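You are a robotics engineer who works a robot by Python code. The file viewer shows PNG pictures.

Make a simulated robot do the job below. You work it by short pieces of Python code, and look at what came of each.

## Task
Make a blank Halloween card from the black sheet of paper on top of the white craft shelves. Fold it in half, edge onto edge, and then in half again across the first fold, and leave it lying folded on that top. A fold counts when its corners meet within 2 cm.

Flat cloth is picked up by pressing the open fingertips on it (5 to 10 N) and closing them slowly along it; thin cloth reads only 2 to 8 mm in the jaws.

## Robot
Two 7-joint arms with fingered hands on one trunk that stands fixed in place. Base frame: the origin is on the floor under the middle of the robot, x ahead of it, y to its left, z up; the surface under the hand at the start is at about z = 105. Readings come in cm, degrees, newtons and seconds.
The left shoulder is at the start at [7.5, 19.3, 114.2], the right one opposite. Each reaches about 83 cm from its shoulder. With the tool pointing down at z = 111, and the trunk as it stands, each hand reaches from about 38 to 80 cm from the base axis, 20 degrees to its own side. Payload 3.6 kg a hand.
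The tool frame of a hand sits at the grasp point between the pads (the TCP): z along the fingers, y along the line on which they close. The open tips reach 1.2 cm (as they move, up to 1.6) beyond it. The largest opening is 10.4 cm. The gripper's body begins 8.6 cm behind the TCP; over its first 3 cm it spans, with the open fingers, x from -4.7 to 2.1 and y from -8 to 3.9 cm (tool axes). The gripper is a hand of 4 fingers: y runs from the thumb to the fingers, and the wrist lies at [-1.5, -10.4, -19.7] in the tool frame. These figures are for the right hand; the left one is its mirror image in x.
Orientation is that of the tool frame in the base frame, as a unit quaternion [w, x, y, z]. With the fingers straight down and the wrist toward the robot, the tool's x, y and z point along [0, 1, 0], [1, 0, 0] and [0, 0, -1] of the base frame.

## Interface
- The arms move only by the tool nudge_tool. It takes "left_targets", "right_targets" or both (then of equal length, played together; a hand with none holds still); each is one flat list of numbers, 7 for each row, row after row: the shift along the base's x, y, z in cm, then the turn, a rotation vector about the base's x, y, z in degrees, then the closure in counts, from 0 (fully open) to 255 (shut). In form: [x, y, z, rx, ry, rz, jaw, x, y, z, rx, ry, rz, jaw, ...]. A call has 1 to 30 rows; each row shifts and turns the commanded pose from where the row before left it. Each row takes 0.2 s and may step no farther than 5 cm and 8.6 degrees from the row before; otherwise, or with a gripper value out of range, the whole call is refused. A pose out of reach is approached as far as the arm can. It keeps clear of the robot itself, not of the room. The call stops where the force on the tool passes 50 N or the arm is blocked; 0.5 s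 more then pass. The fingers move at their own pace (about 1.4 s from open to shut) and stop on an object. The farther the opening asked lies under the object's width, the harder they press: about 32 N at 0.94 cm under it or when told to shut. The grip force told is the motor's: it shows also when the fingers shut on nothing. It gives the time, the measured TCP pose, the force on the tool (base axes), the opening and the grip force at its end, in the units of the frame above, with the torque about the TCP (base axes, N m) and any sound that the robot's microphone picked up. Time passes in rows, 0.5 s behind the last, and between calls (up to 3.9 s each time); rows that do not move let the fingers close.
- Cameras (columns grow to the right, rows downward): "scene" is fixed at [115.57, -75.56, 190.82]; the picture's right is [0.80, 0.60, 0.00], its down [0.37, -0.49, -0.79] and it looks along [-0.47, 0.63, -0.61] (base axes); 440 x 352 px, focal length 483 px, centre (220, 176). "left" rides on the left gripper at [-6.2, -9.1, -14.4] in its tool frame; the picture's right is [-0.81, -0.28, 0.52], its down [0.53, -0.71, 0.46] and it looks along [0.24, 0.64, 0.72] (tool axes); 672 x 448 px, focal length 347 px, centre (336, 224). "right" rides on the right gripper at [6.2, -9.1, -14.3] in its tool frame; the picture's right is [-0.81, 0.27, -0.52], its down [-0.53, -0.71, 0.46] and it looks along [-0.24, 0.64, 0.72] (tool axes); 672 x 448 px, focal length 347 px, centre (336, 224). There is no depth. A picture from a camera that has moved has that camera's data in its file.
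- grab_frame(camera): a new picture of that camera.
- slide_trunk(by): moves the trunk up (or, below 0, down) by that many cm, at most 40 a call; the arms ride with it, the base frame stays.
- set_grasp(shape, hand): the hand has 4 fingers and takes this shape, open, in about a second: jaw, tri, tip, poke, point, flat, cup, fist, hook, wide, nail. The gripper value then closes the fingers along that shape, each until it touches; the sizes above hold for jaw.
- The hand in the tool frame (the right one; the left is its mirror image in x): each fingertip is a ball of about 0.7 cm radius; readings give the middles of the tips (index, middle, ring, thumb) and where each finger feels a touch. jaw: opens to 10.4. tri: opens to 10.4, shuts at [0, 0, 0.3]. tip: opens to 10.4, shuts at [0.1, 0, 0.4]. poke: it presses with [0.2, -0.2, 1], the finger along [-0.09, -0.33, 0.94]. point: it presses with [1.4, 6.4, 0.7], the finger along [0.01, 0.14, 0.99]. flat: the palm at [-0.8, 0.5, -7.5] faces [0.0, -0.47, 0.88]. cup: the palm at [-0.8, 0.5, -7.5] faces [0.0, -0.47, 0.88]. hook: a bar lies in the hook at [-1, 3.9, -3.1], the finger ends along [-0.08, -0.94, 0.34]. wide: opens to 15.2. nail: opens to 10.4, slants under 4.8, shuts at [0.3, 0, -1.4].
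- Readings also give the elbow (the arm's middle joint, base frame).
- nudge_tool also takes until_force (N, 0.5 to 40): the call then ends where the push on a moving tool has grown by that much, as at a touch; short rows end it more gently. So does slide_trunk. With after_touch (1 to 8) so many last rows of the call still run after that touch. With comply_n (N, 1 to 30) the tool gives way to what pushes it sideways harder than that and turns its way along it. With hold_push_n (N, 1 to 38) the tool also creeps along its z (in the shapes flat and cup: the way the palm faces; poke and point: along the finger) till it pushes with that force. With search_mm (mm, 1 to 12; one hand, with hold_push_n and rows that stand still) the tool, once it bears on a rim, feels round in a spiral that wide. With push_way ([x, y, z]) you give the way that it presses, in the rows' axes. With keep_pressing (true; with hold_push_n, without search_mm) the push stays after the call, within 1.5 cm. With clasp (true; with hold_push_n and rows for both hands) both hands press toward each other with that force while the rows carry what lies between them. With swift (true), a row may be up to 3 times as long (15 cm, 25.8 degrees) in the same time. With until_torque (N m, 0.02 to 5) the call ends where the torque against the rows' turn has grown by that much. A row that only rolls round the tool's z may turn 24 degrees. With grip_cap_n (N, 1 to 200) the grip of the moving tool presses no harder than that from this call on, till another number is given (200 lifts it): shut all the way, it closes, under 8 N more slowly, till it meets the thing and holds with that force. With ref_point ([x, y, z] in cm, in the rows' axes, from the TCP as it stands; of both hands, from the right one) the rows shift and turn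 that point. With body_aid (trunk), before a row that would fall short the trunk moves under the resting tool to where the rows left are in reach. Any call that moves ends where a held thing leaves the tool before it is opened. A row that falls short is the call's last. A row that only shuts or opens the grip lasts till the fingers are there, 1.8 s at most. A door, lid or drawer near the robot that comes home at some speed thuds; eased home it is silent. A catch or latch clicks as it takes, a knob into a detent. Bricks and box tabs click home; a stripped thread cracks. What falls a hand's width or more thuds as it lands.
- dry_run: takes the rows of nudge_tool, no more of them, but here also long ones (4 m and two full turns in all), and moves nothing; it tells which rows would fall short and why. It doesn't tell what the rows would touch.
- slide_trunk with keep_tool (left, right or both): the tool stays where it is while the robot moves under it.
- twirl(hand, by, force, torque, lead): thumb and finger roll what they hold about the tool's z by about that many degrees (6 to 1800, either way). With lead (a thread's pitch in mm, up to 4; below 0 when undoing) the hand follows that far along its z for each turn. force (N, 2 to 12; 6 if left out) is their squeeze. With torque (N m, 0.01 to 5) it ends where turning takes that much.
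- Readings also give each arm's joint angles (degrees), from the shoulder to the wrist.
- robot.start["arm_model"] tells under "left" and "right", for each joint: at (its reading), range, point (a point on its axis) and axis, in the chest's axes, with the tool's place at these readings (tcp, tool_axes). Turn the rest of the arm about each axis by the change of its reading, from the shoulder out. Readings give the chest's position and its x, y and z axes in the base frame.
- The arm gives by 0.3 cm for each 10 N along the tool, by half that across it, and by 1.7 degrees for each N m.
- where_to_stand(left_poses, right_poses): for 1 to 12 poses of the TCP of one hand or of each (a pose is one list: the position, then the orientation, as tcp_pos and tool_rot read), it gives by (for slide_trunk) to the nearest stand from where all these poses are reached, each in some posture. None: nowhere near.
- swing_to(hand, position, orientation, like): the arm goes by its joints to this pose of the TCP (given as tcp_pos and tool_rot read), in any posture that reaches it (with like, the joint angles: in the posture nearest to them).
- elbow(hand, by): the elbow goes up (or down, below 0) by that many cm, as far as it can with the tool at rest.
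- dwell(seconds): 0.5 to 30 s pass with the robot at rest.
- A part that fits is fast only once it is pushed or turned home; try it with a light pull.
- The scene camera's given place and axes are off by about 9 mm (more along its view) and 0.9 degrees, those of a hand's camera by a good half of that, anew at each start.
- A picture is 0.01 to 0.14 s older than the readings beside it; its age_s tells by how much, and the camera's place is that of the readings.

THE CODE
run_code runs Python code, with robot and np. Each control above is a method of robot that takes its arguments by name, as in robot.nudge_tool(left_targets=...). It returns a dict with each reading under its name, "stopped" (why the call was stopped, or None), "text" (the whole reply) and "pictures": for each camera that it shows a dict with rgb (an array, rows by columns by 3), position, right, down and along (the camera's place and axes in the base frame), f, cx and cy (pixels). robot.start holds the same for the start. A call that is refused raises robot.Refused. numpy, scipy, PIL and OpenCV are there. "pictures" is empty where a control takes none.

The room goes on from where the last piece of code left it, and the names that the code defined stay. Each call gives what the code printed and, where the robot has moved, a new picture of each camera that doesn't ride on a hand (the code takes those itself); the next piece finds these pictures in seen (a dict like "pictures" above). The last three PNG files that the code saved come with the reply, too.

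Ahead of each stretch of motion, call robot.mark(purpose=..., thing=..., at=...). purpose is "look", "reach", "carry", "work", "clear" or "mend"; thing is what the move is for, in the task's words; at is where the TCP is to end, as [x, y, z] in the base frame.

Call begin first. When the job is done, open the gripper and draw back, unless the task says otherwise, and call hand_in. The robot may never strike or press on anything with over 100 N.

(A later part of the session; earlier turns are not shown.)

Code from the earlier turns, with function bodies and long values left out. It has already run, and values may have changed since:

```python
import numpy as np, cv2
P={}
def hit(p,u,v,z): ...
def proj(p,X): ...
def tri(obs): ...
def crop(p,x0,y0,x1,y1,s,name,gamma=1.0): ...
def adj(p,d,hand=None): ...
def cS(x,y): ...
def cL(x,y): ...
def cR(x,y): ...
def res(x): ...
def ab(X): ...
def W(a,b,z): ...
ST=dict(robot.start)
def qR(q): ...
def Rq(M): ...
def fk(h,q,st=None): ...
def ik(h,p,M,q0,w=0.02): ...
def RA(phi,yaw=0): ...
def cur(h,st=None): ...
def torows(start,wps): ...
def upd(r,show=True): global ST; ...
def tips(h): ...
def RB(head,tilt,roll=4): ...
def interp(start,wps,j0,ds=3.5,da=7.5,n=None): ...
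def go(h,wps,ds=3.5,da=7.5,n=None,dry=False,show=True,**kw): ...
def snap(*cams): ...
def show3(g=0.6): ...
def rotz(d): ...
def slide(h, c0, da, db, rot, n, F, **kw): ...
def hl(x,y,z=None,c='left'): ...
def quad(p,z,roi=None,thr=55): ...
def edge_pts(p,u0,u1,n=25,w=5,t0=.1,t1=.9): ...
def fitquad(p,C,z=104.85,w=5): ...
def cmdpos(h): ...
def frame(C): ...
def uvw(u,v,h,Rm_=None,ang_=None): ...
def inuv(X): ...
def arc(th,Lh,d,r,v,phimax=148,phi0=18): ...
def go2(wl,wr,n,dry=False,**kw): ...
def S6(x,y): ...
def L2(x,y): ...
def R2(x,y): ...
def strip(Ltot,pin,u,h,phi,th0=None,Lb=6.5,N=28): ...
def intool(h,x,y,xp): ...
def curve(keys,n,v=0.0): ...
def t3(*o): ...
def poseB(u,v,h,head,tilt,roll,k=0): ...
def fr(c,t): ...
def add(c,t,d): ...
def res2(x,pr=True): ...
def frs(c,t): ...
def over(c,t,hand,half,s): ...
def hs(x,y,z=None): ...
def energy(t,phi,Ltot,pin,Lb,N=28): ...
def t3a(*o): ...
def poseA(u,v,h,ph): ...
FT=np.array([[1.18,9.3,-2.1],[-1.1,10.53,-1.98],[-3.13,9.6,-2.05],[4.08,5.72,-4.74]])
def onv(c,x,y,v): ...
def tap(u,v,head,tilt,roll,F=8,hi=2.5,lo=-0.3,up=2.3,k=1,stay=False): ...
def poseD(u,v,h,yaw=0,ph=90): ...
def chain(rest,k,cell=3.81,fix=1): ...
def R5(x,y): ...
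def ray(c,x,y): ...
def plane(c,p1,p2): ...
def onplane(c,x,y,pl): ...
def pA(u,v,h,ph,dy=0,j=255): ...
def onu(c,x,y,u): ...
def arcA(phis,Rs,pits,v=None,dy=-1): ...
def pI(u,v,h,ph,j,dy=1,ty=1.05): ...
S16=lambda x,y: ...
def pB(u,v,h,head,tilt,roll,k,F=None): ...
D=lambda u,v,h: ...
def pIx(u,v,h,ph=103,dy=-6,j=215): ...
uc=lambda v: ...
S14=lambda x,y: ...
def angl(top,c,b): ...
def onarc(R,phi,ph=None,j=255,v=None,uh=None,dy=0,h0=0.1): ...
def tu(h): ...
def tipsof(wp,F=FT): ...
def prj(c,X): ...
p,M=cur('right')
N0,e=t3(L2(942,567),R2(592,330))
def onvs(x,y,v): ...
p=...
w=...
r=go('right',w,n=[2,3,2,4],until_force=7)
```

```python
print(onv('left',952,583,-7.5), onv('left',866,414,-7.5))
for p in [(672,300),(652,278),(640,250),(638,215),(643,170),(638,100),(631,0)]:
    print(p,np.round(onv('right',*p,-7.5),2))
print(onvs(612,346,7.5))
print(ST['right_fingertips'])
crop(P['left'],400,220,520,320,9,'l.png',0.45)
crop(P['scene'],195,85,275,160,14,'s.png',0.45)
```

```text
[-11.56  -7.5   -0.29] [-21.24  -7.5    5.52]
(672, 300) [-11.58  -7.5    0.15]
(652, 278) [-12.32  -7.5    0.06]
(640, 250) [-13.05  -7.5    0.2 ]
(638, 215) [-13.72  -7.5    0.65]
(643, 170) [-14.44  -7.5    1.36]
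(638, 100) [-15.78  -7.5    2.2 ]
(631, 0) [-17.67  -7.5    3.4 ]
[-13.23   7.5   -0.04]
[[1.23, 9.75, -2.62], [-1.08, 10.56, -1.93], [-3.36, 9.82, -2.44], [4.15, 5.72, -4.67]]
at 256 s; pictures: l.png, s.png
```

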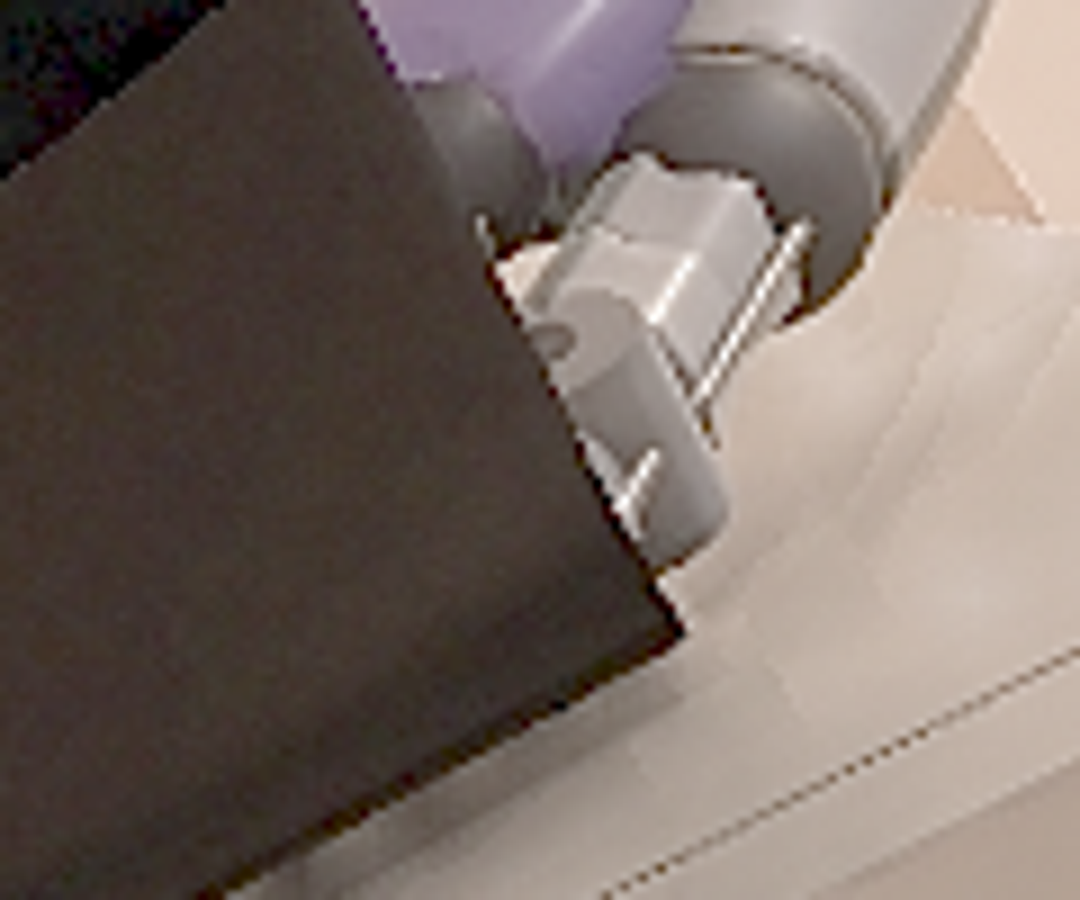

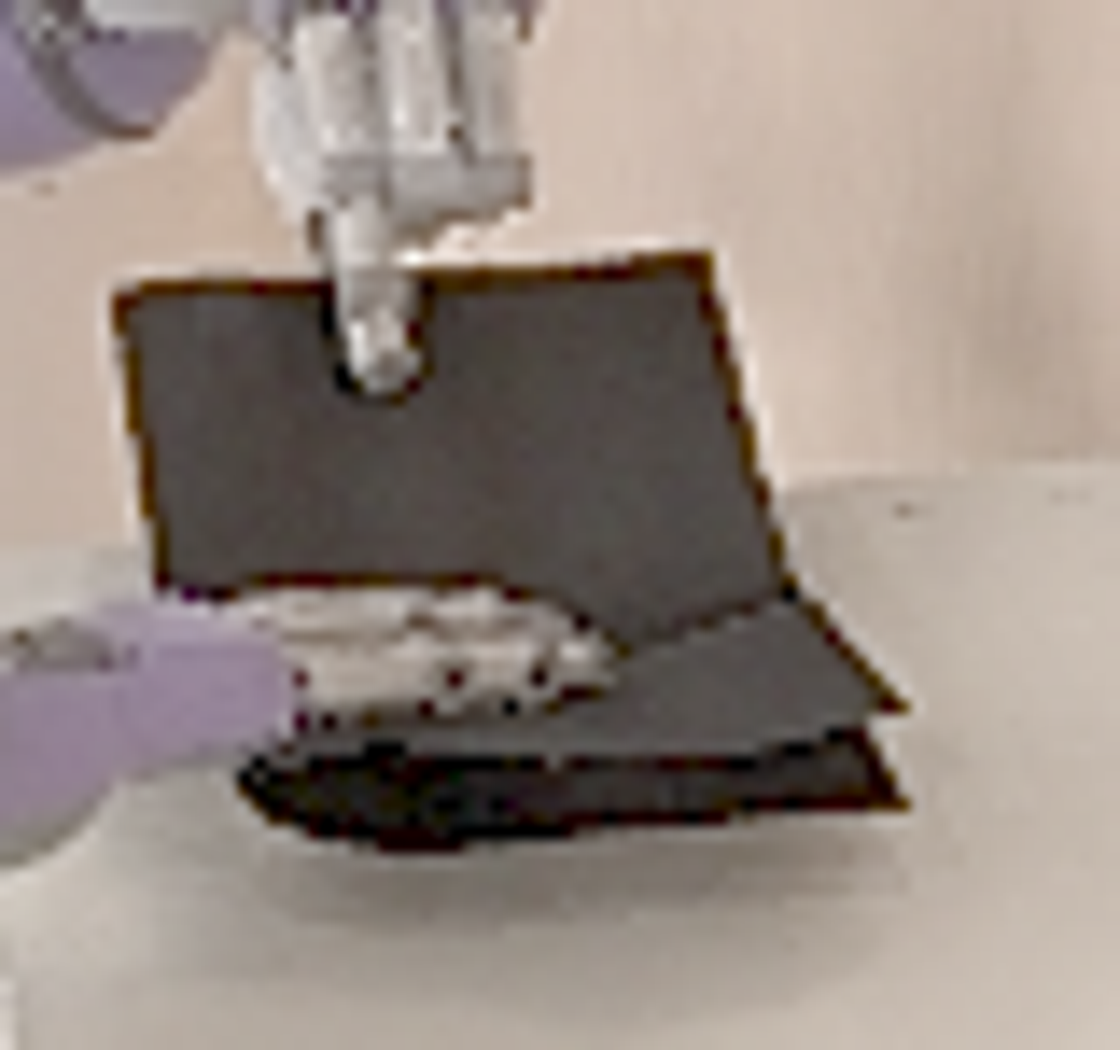

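```python
p,M=cur('right')
w=[(p+D(0.2,0,0.12),M,0),(p+D(0.95,0,0.12),M,0)]
robot.mark(purpose='mend',thing='black sheet of paper',at=[float(x) for x in w[-1][0]])
r=go('right',w,n=[1,3])
print(tu('left'));print(tu('right'))
show3()
print(onv('left',952,583,-7.5))
```

```text
t 257.8 stopped: None
left abz [ -5.42  50.36 109.18] F [ 0.78  0.21 -1.7 ] gap 0.6 grip 4.2 q [158.8, 131.6, -105.6, 110.6, 156.9, -68.6, -68.3]
right abz [  8.44  44.94 100.63] F [-1.2   1.06  3.5 ] gap 0.0 grip 0.1 q [127.8, 4.0, -92.6, 110.9, -128.9, 42.7, -136.3]
[[-18.45  -1.54   4.5 ]
 [-23.85  -0.34   6.83]
 [-24.37   1.47   7.  ]
 [-19.32  -1.32   3.29]]
[[-11.63  -1.34   1.06]
 [-10.27   0.8    1.16]
 [ -8.09   1.1    1.82]
 [-11.74  -6.69   1.08]]
[-11.69  -7.5   -0.26]
at 258 s; pictures: scene, s.png, l.png, r.png
```

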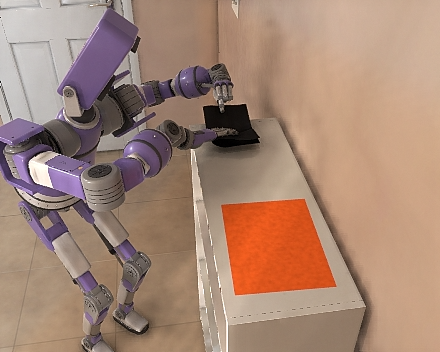

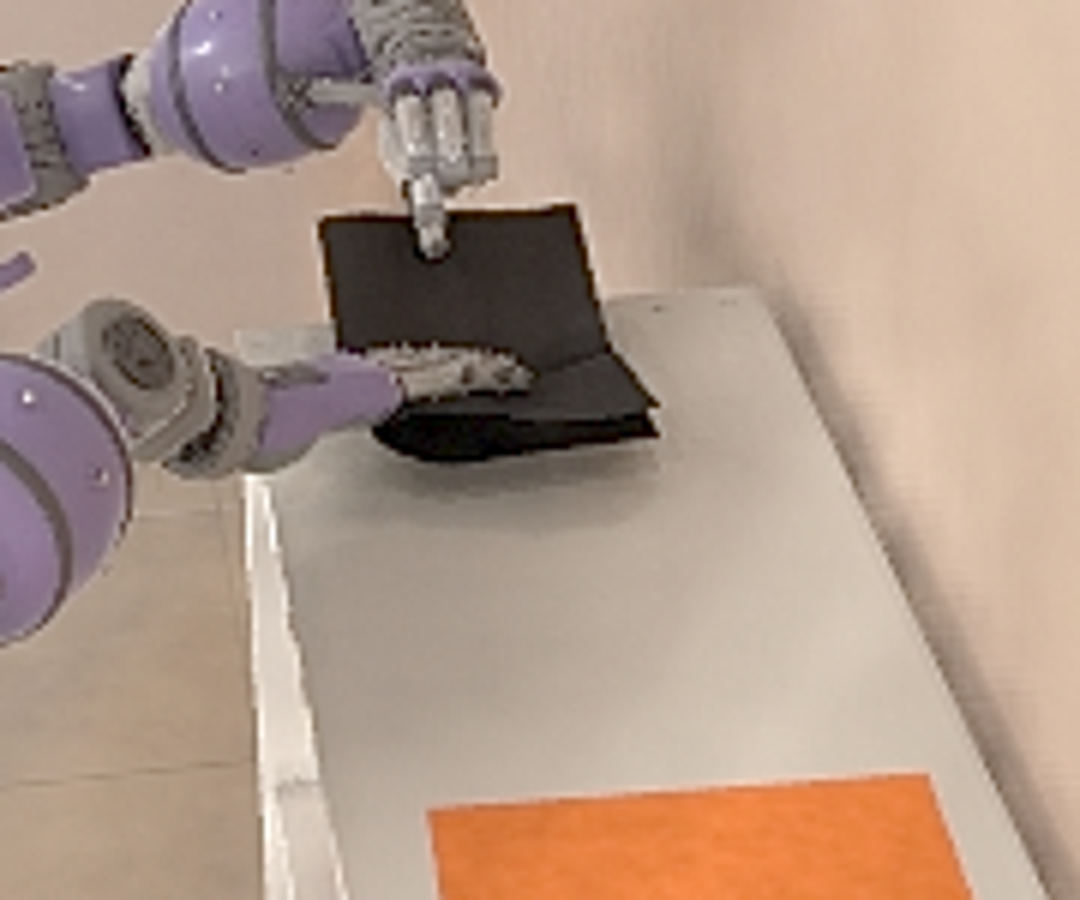

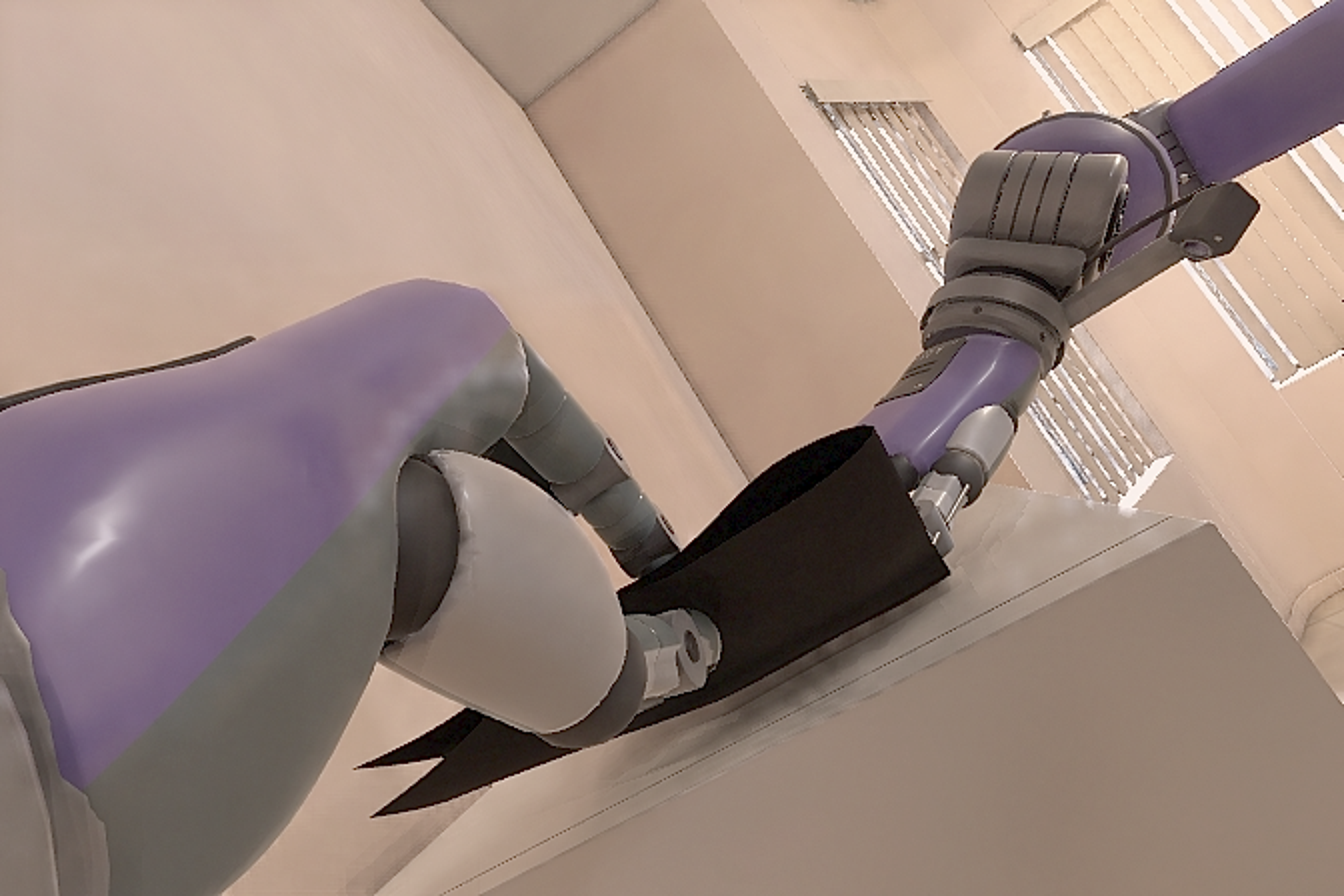

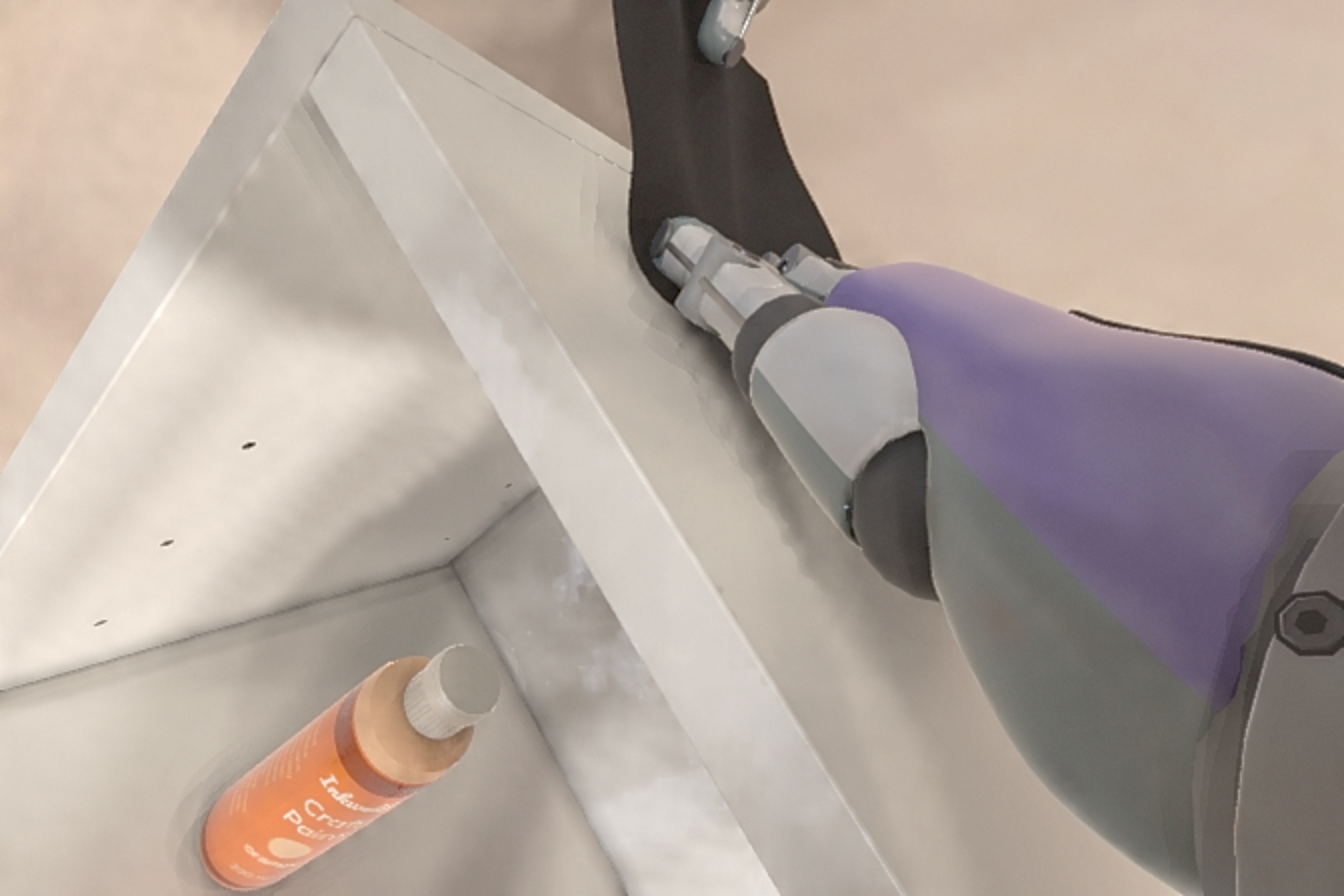

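```python
def edge_profile(c,pts,v):
    Q=np.array([onv(c,*p,v) for p in pts]);return Q
print(onv('left',949,573,-7.4), onv('left',875,426,-7.4),t3(L2(875,426),S6(320,218)))
Q=edge_profile('right',[(674,303),(650,280),(634,250),(629,215),(633,160),(624,80),(611,0)],-7.4);print(np.round(Q,2))
print(t3(L2(355,769),S6(576,205),R2(767,82)))
print(onvs(612,350,7.5))
print(ST['right_fingertips'])
```

```text
[-16.1   -7.4    0.94] [-23.12  -7.4    5.18] (array([-21.06,  -7.62,   5.22]), [array([ 1.7, -0.8]), array([ 0.2, -0. ])])
[[-10.81  -7.4    0.19]
 [-11.65  -7.4    0.03]
 [-12.49  -7.4    0.12]
 [-13.24  -7.4    0.51]
 [-14.17  -7.4    1.35]
 [-15.8   -7.4    2.28]
 [-17.51  -7.4    3.13]]
(array([-21.31,   7.1 ,   4.57]), [array([ 2.1, -0.3]), array([ 0.2, -0.3]), array([-0.7,  0.2])])
[-13.19   7.5   -0.28]
[[1.2, 9.68, -2.61], [-1.08, 10.56, -1.93], [-3.17, 9.77, -2.5], [4.15, 5.72, -4.67]]
at 258 s; pictures: none, as the robot has not moved
```

```python
p,M=cur('right')
robot.mark(purpose='mend',thing='black sheet of paper',at=[float(x) for x in p])
r=upd(robot.nudge_tool(right_targets=[0,0,0,0,0,0,0]*4,hold_push_n=12,push_way=[0,0,-1],keep_pressing=True))
print(tu('right'))
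H1=-13.0
phis=[45,58,72,86,100]
wps=[onarc(6.65,f,uh=H1,dy=d,h0=0.15,v=-1.55) for f,d in zip(phis,[-2.5,-2,-1.5,-1,-1])]
robot.mark(purpose='mend',thing='black sheet of paper',at=[float(x) for x in wps[-1][0]])
r=go('left',wps,n=[2]*5,until_force=6)
print(tu('left'));print(tu('right'))
show3()
```

```text
t 259.1 stopped: None
left abz [ -5.45  50.28 109.17] F [ 1.41  0.71 -2.  ] gap 0.6 grip 3.8 q [158.8, 131.6, -105.6, 110.6, 156.9, -68.6, -68.3]
right abz [  8.53  45.1  100.19] F [-1.27  0.85  9.1 ] gap 0.0 grip 0.1 q [126.6, 4.3, -92.8, 111.1, -130.7, 42.3, -135.7]
[[-11.44  -1.18   0.72]
 [-10.16   0.9    0.83]
 [ -7.97   1.21   1.46]
 [-11.55  -6.65   0.86]]
t 263.2 stopped: None
left abz [  2.34  50.21 112.14] F [-0.64 -0.35 -0.8 ] gap 0.6 grip 3.5 q [134.1, 85.1, -64.7, 112.3, 113.4, -98.2, -10.1]
right abz [  8.51  45.11 100.08] F [-0.92 -0.07  9.8 ] gap 9.61 grip 0.0 q [126.2, 4.4, -92.7, 111.2, -131.5, 42.3, -135.3]
[[-10.76  -1.77   6.71]
 [-10.73  -0.94  12.66]
 [-10.78   0.83  13.32]
 [-12.21  -1.57   7.06]]
[[-11.5   -1.22   0.62]
 [-10.2    1.03   0.89]
 [ -7.95   1.18   1.41]
 [-11.2   -6.25   0.75]]
at 263 s; pictures: scene, s.png, l.png, r.png
```

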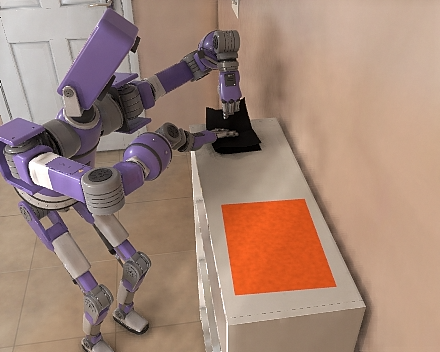

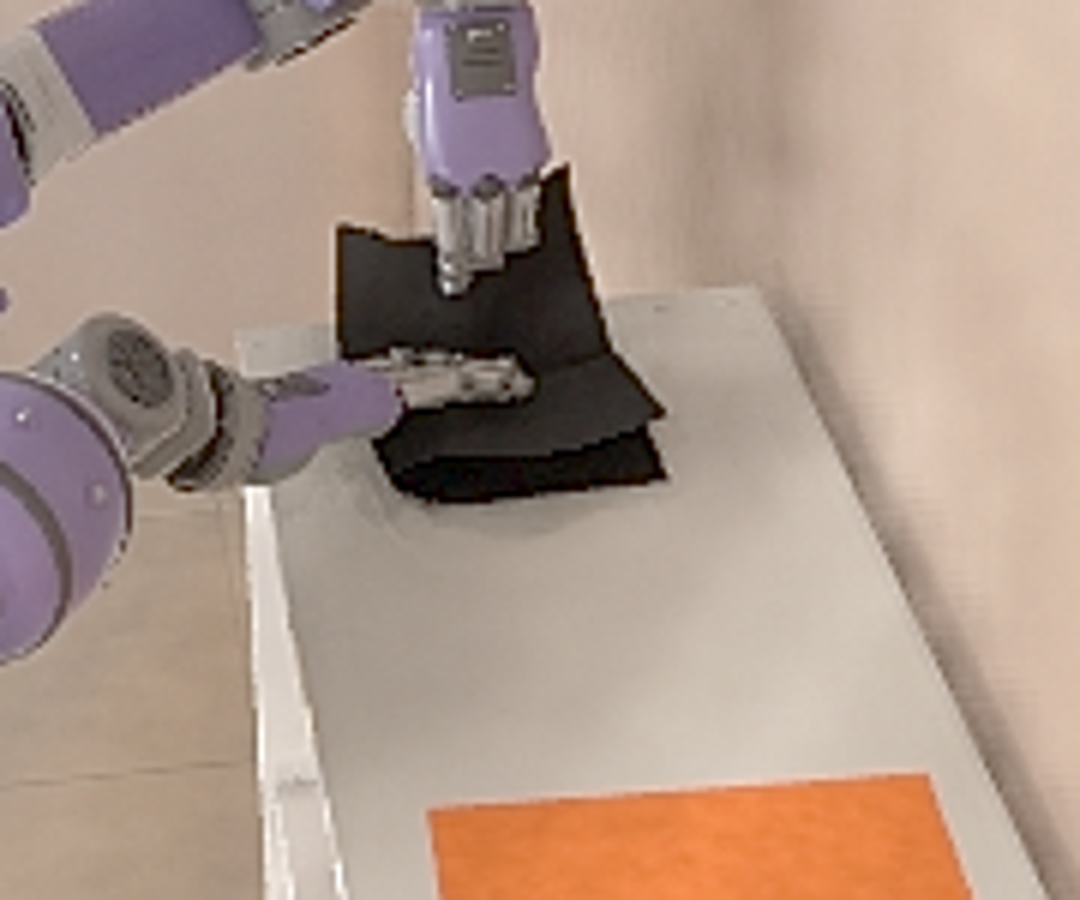

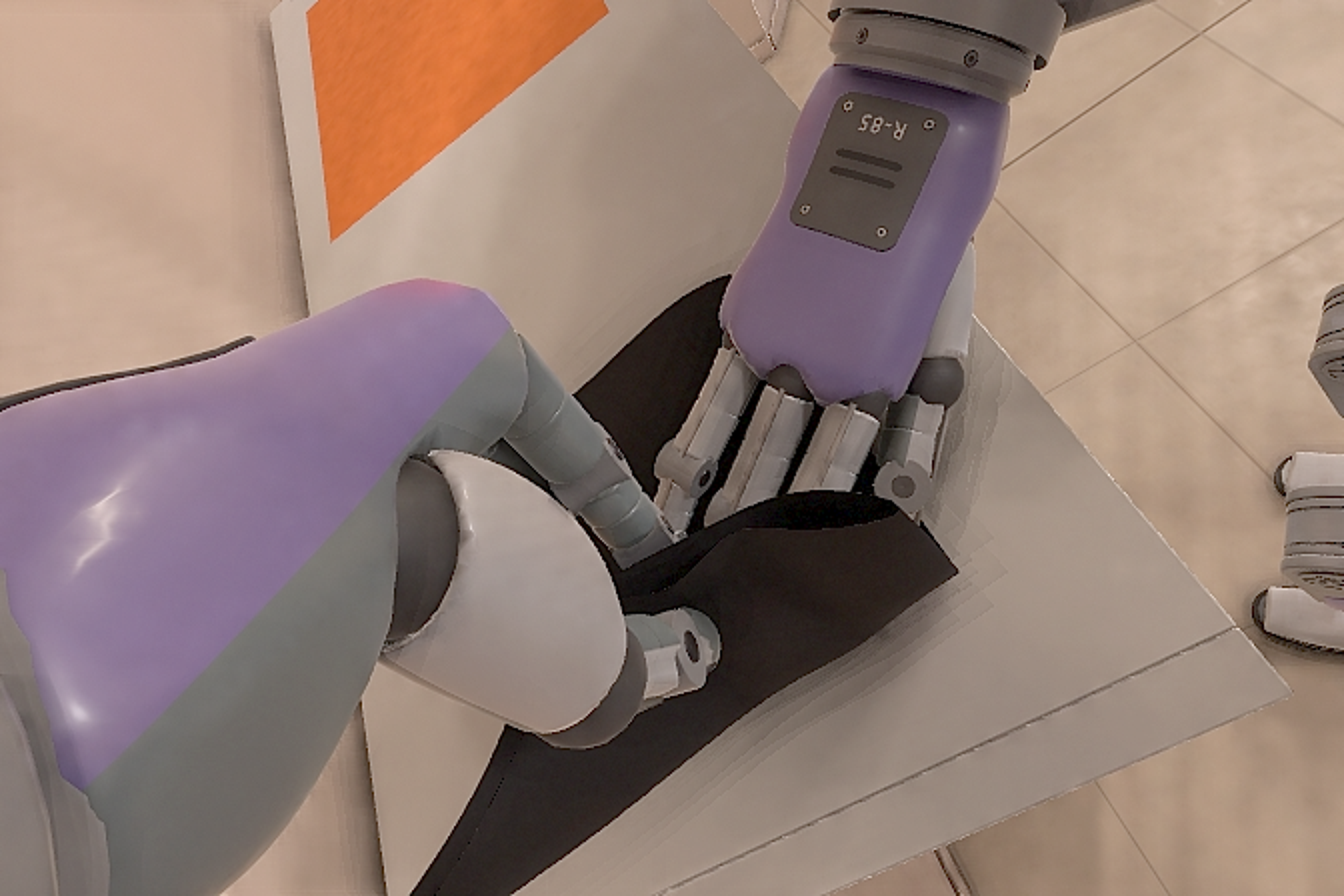

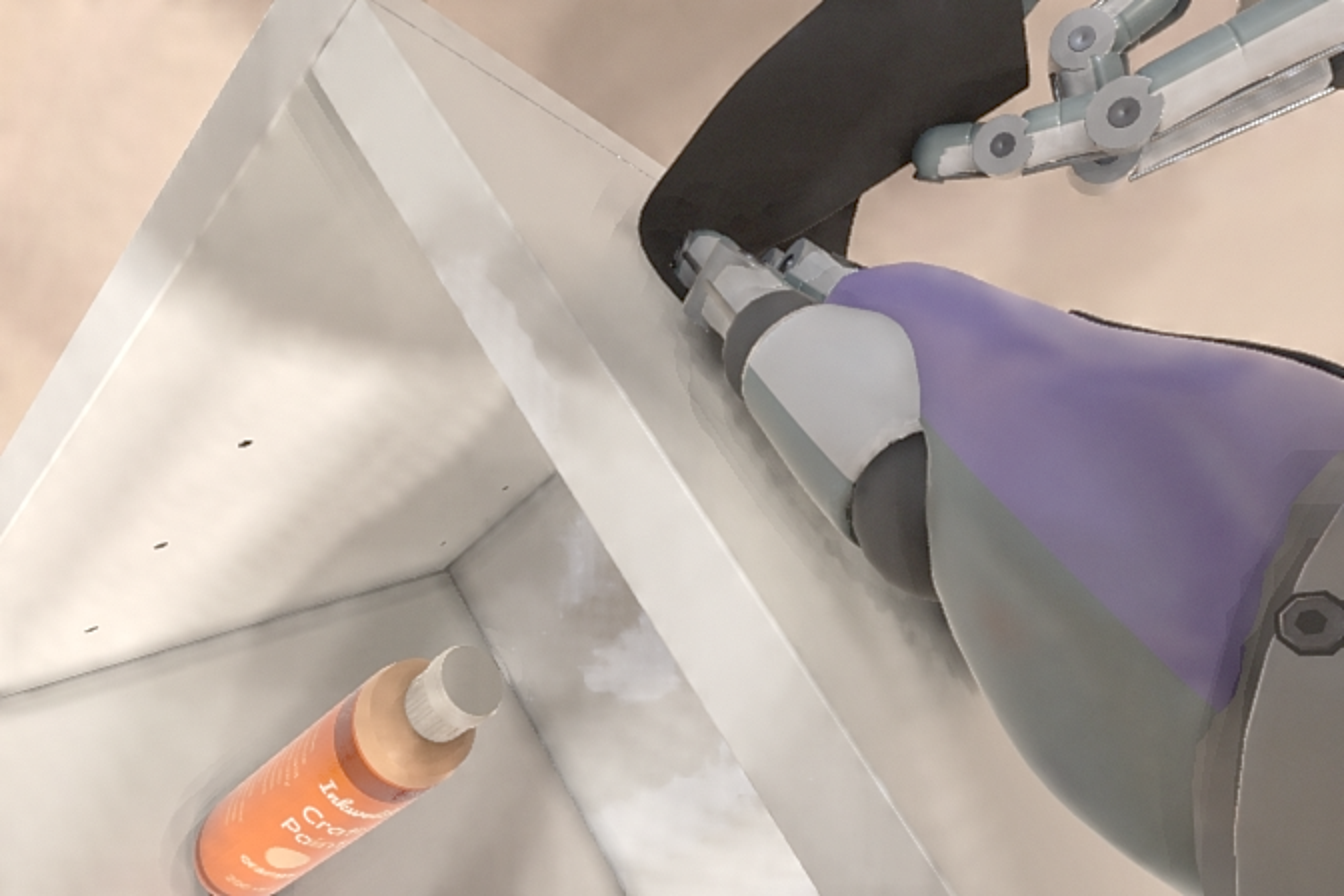

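```python
print('nose',t3(L2(959,572),R2(639,228)))
Q=edge_profile('right',[(683,302),(660,272),(643,245),(639,220),(652,190),(690,140),(740,80),(790,35),(822,0)],-7.45);print(np.round(Q,2))
print('near corner',t3(L2(895,503),S6(338,226)))
print('far corner flap', onvs(568,163,6.5),onvs(568,163,7.2), onv('left',415,893,7.0))
print('far crease', onvs(612,350,7.5),onvs(612,350,7.0),onvs(612,350,6.5),t3(L2(505,727),S6(612,350)))
print('base far', onvs(666,413,7.3),onvs(666,478,7.5))
crop(P['scene'],195,85,275,160,14,'s.png',0.45)
crop(P['right'],290,0,560,170,5,'r.png',0.4)
crop(P['left'],170,200,520,448,4,'l.png',0.4)
```

```text
nose (array([-12.65,  -7.5 ,   0.24]), [array([-0., -0.]), array([0.1, 0.1])])
[[-10.56  -7.45   0.05]
 [-11.49  -7.45   0.02]
 [-12.29  -7.45   0.07]
 [-12.82  -7.45   0.34]
 [-13.13  -7.45   1.01]
 [-13.33  -7.45   2.38]
 [-13.47  -7.45   3.98]
 [-13.36  -7.45   5.29]
 [-13.4   -7.45   6.15]]
near corner (array([-12.83,  -7.52,   9.3 ]), [array([ 5.7, -2.7]), array([ 0.7, -0.1])])
far corner flap [-21.32   6.5    7.19] [-24.46   7.2    5.46] [-14.7    7.     8.61]
far crease [-13.19   7.5   -0.28] [-11.14   7.     1.04] [-9.09  6.5   2.35] (array([-10.15,   7.36,   2.2 ]), [array([10.4, -6. ]), array([ 1.8, -1.6])])
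base far [-0.14  7.3   3.97] [-0.17  7.5  -0.12]
at 263 s; pictures: s.png, r.png, l.png
```

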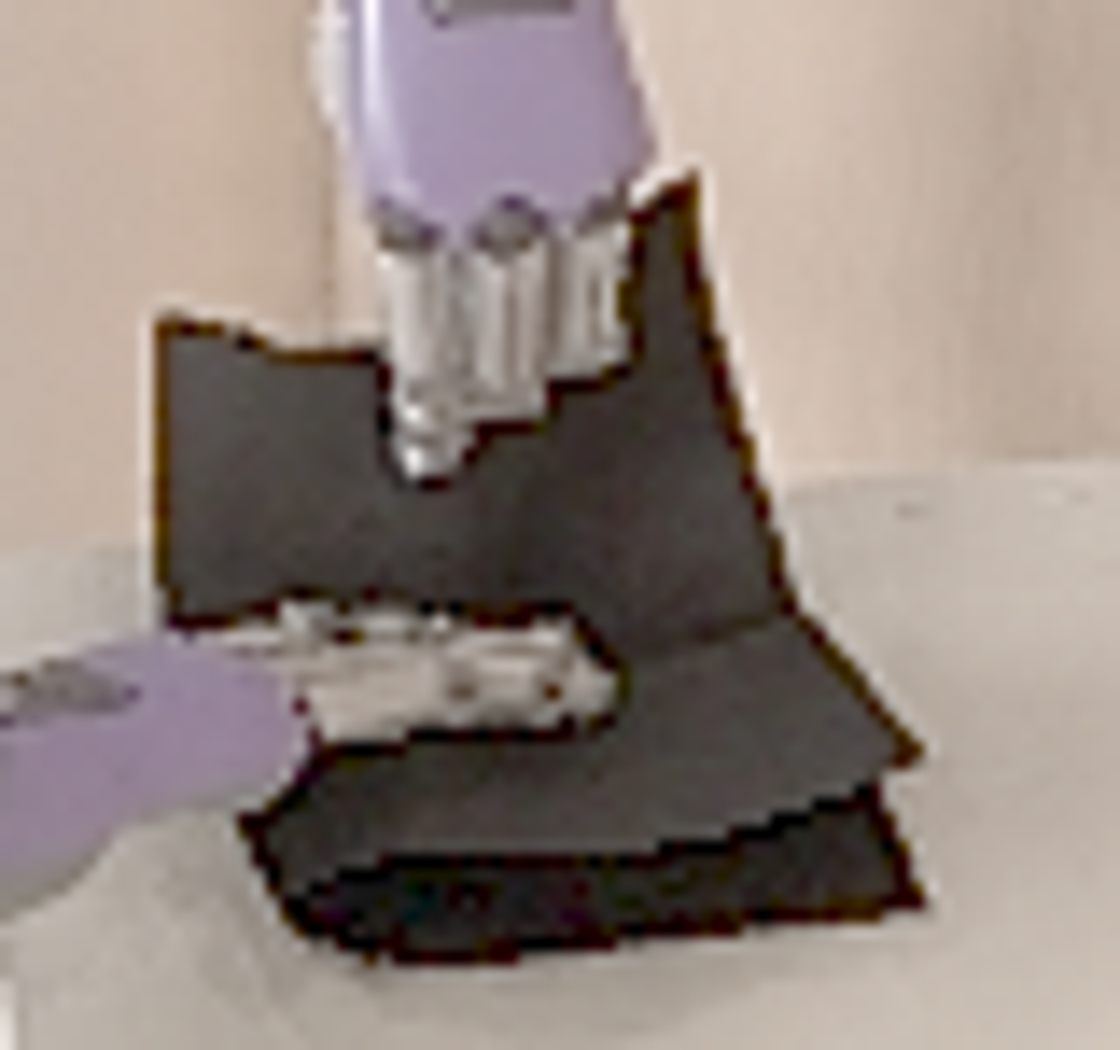

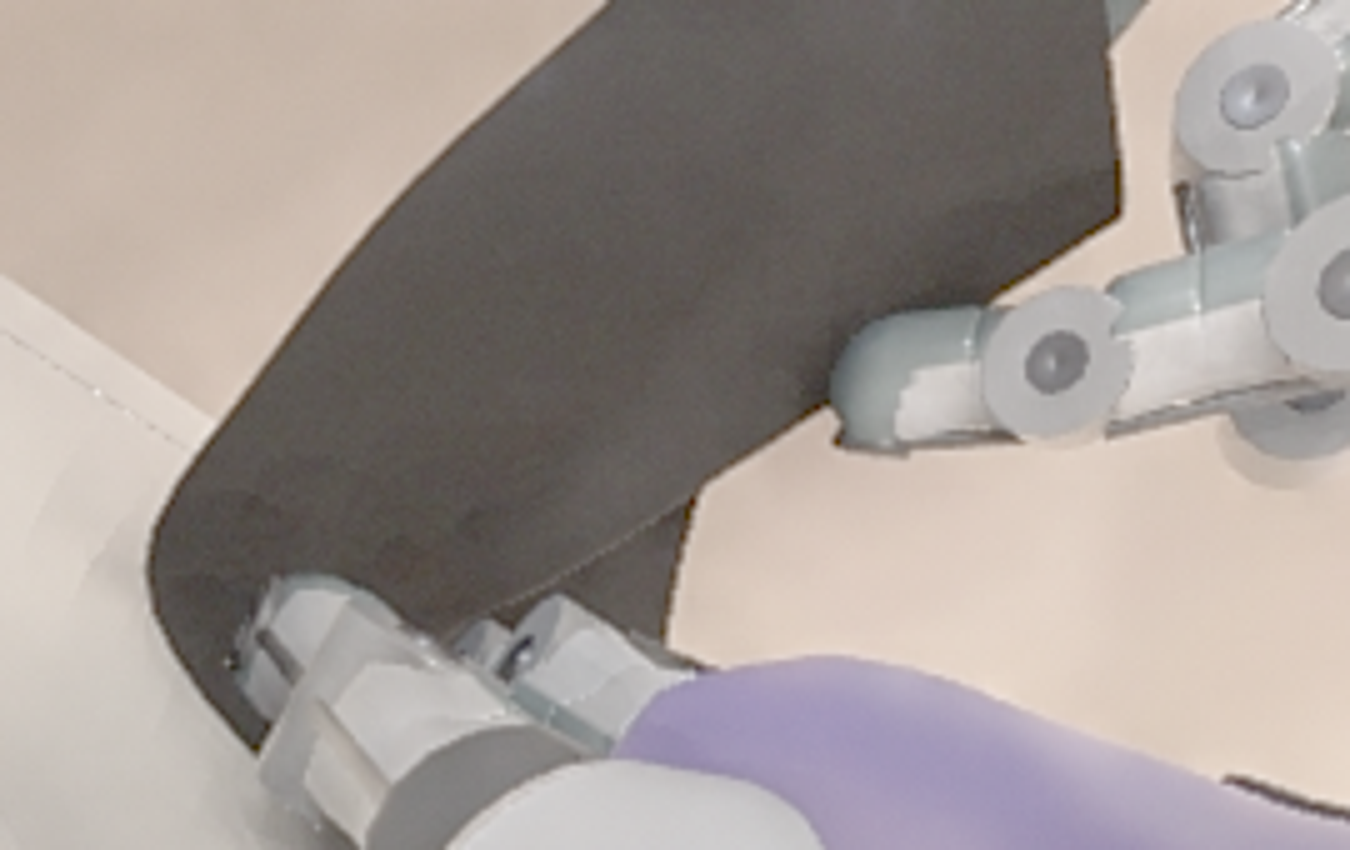

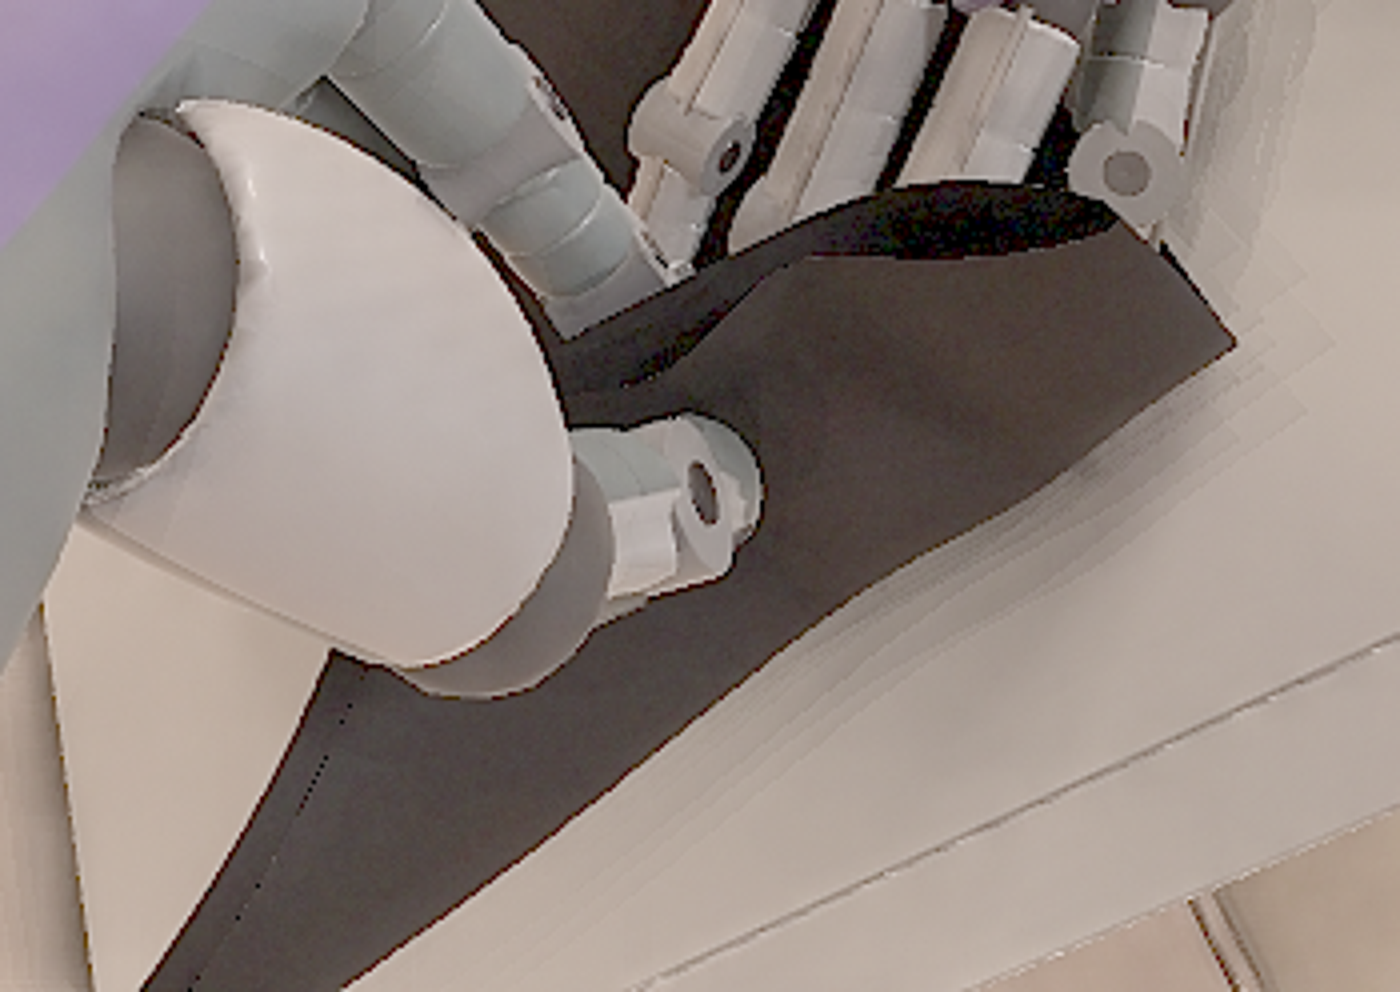

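```python
phis=[108,115,122,122]
wps=[onarc(R,f,ph=f+d,uh=H1,dy=-1,h0=0.15,v=-1.55) for f,R,d in zip(phis,[6.7,6.72,6.72,6.72],[1,2,3,3])]
robot.mark(purpose='mend',thing='black sheet of paper',at=[float(x) for x in wps[-1][0]])
r=go('left',wps,n=[2,2,2,3],until_force=6)
print(ab(r['left_mean force']) if 'left_mean force' in r else None, ab(r['right_mean force']) if 'right_mean force' in r else None)
print(tu('left'));print(tu('right'))
show3()
```

```text
t 265.6 stopped: None
left abz [  4.78  50.35 111.04] F [-0.64 -0.07  1.7 ] gap 0.6 grip 4.7 q [139.7, 66.1, -76.7, 104.2, 106.9, -115.5, -1.9]
right abz [  8.49  45.11 100.09] F [-0.28  0.85 11.5 ] gap 9.61 grip 0.1 q [126.3, 4.5, -92.4, 111.4, -131.7, 42.5, -135.1]
[-0.03 -0.04  0.38] [-0.95  1.06 12.05]
[[-8.55 -1.67  5.43]
 [-5.99 -0.83 10.8 ]
 [-5.76  0.94 11.42]
 [-9.72 -1.48  6.36]]
[[-11.37  -1.29   0.66]
 [-10.05   0.9    1.  ]
 [ -7.9    1.17   1.47]
 [-11.19  -6.24   0.8 ]]
at 266 s; pictures: scene, s.png, l.png, r.png
```

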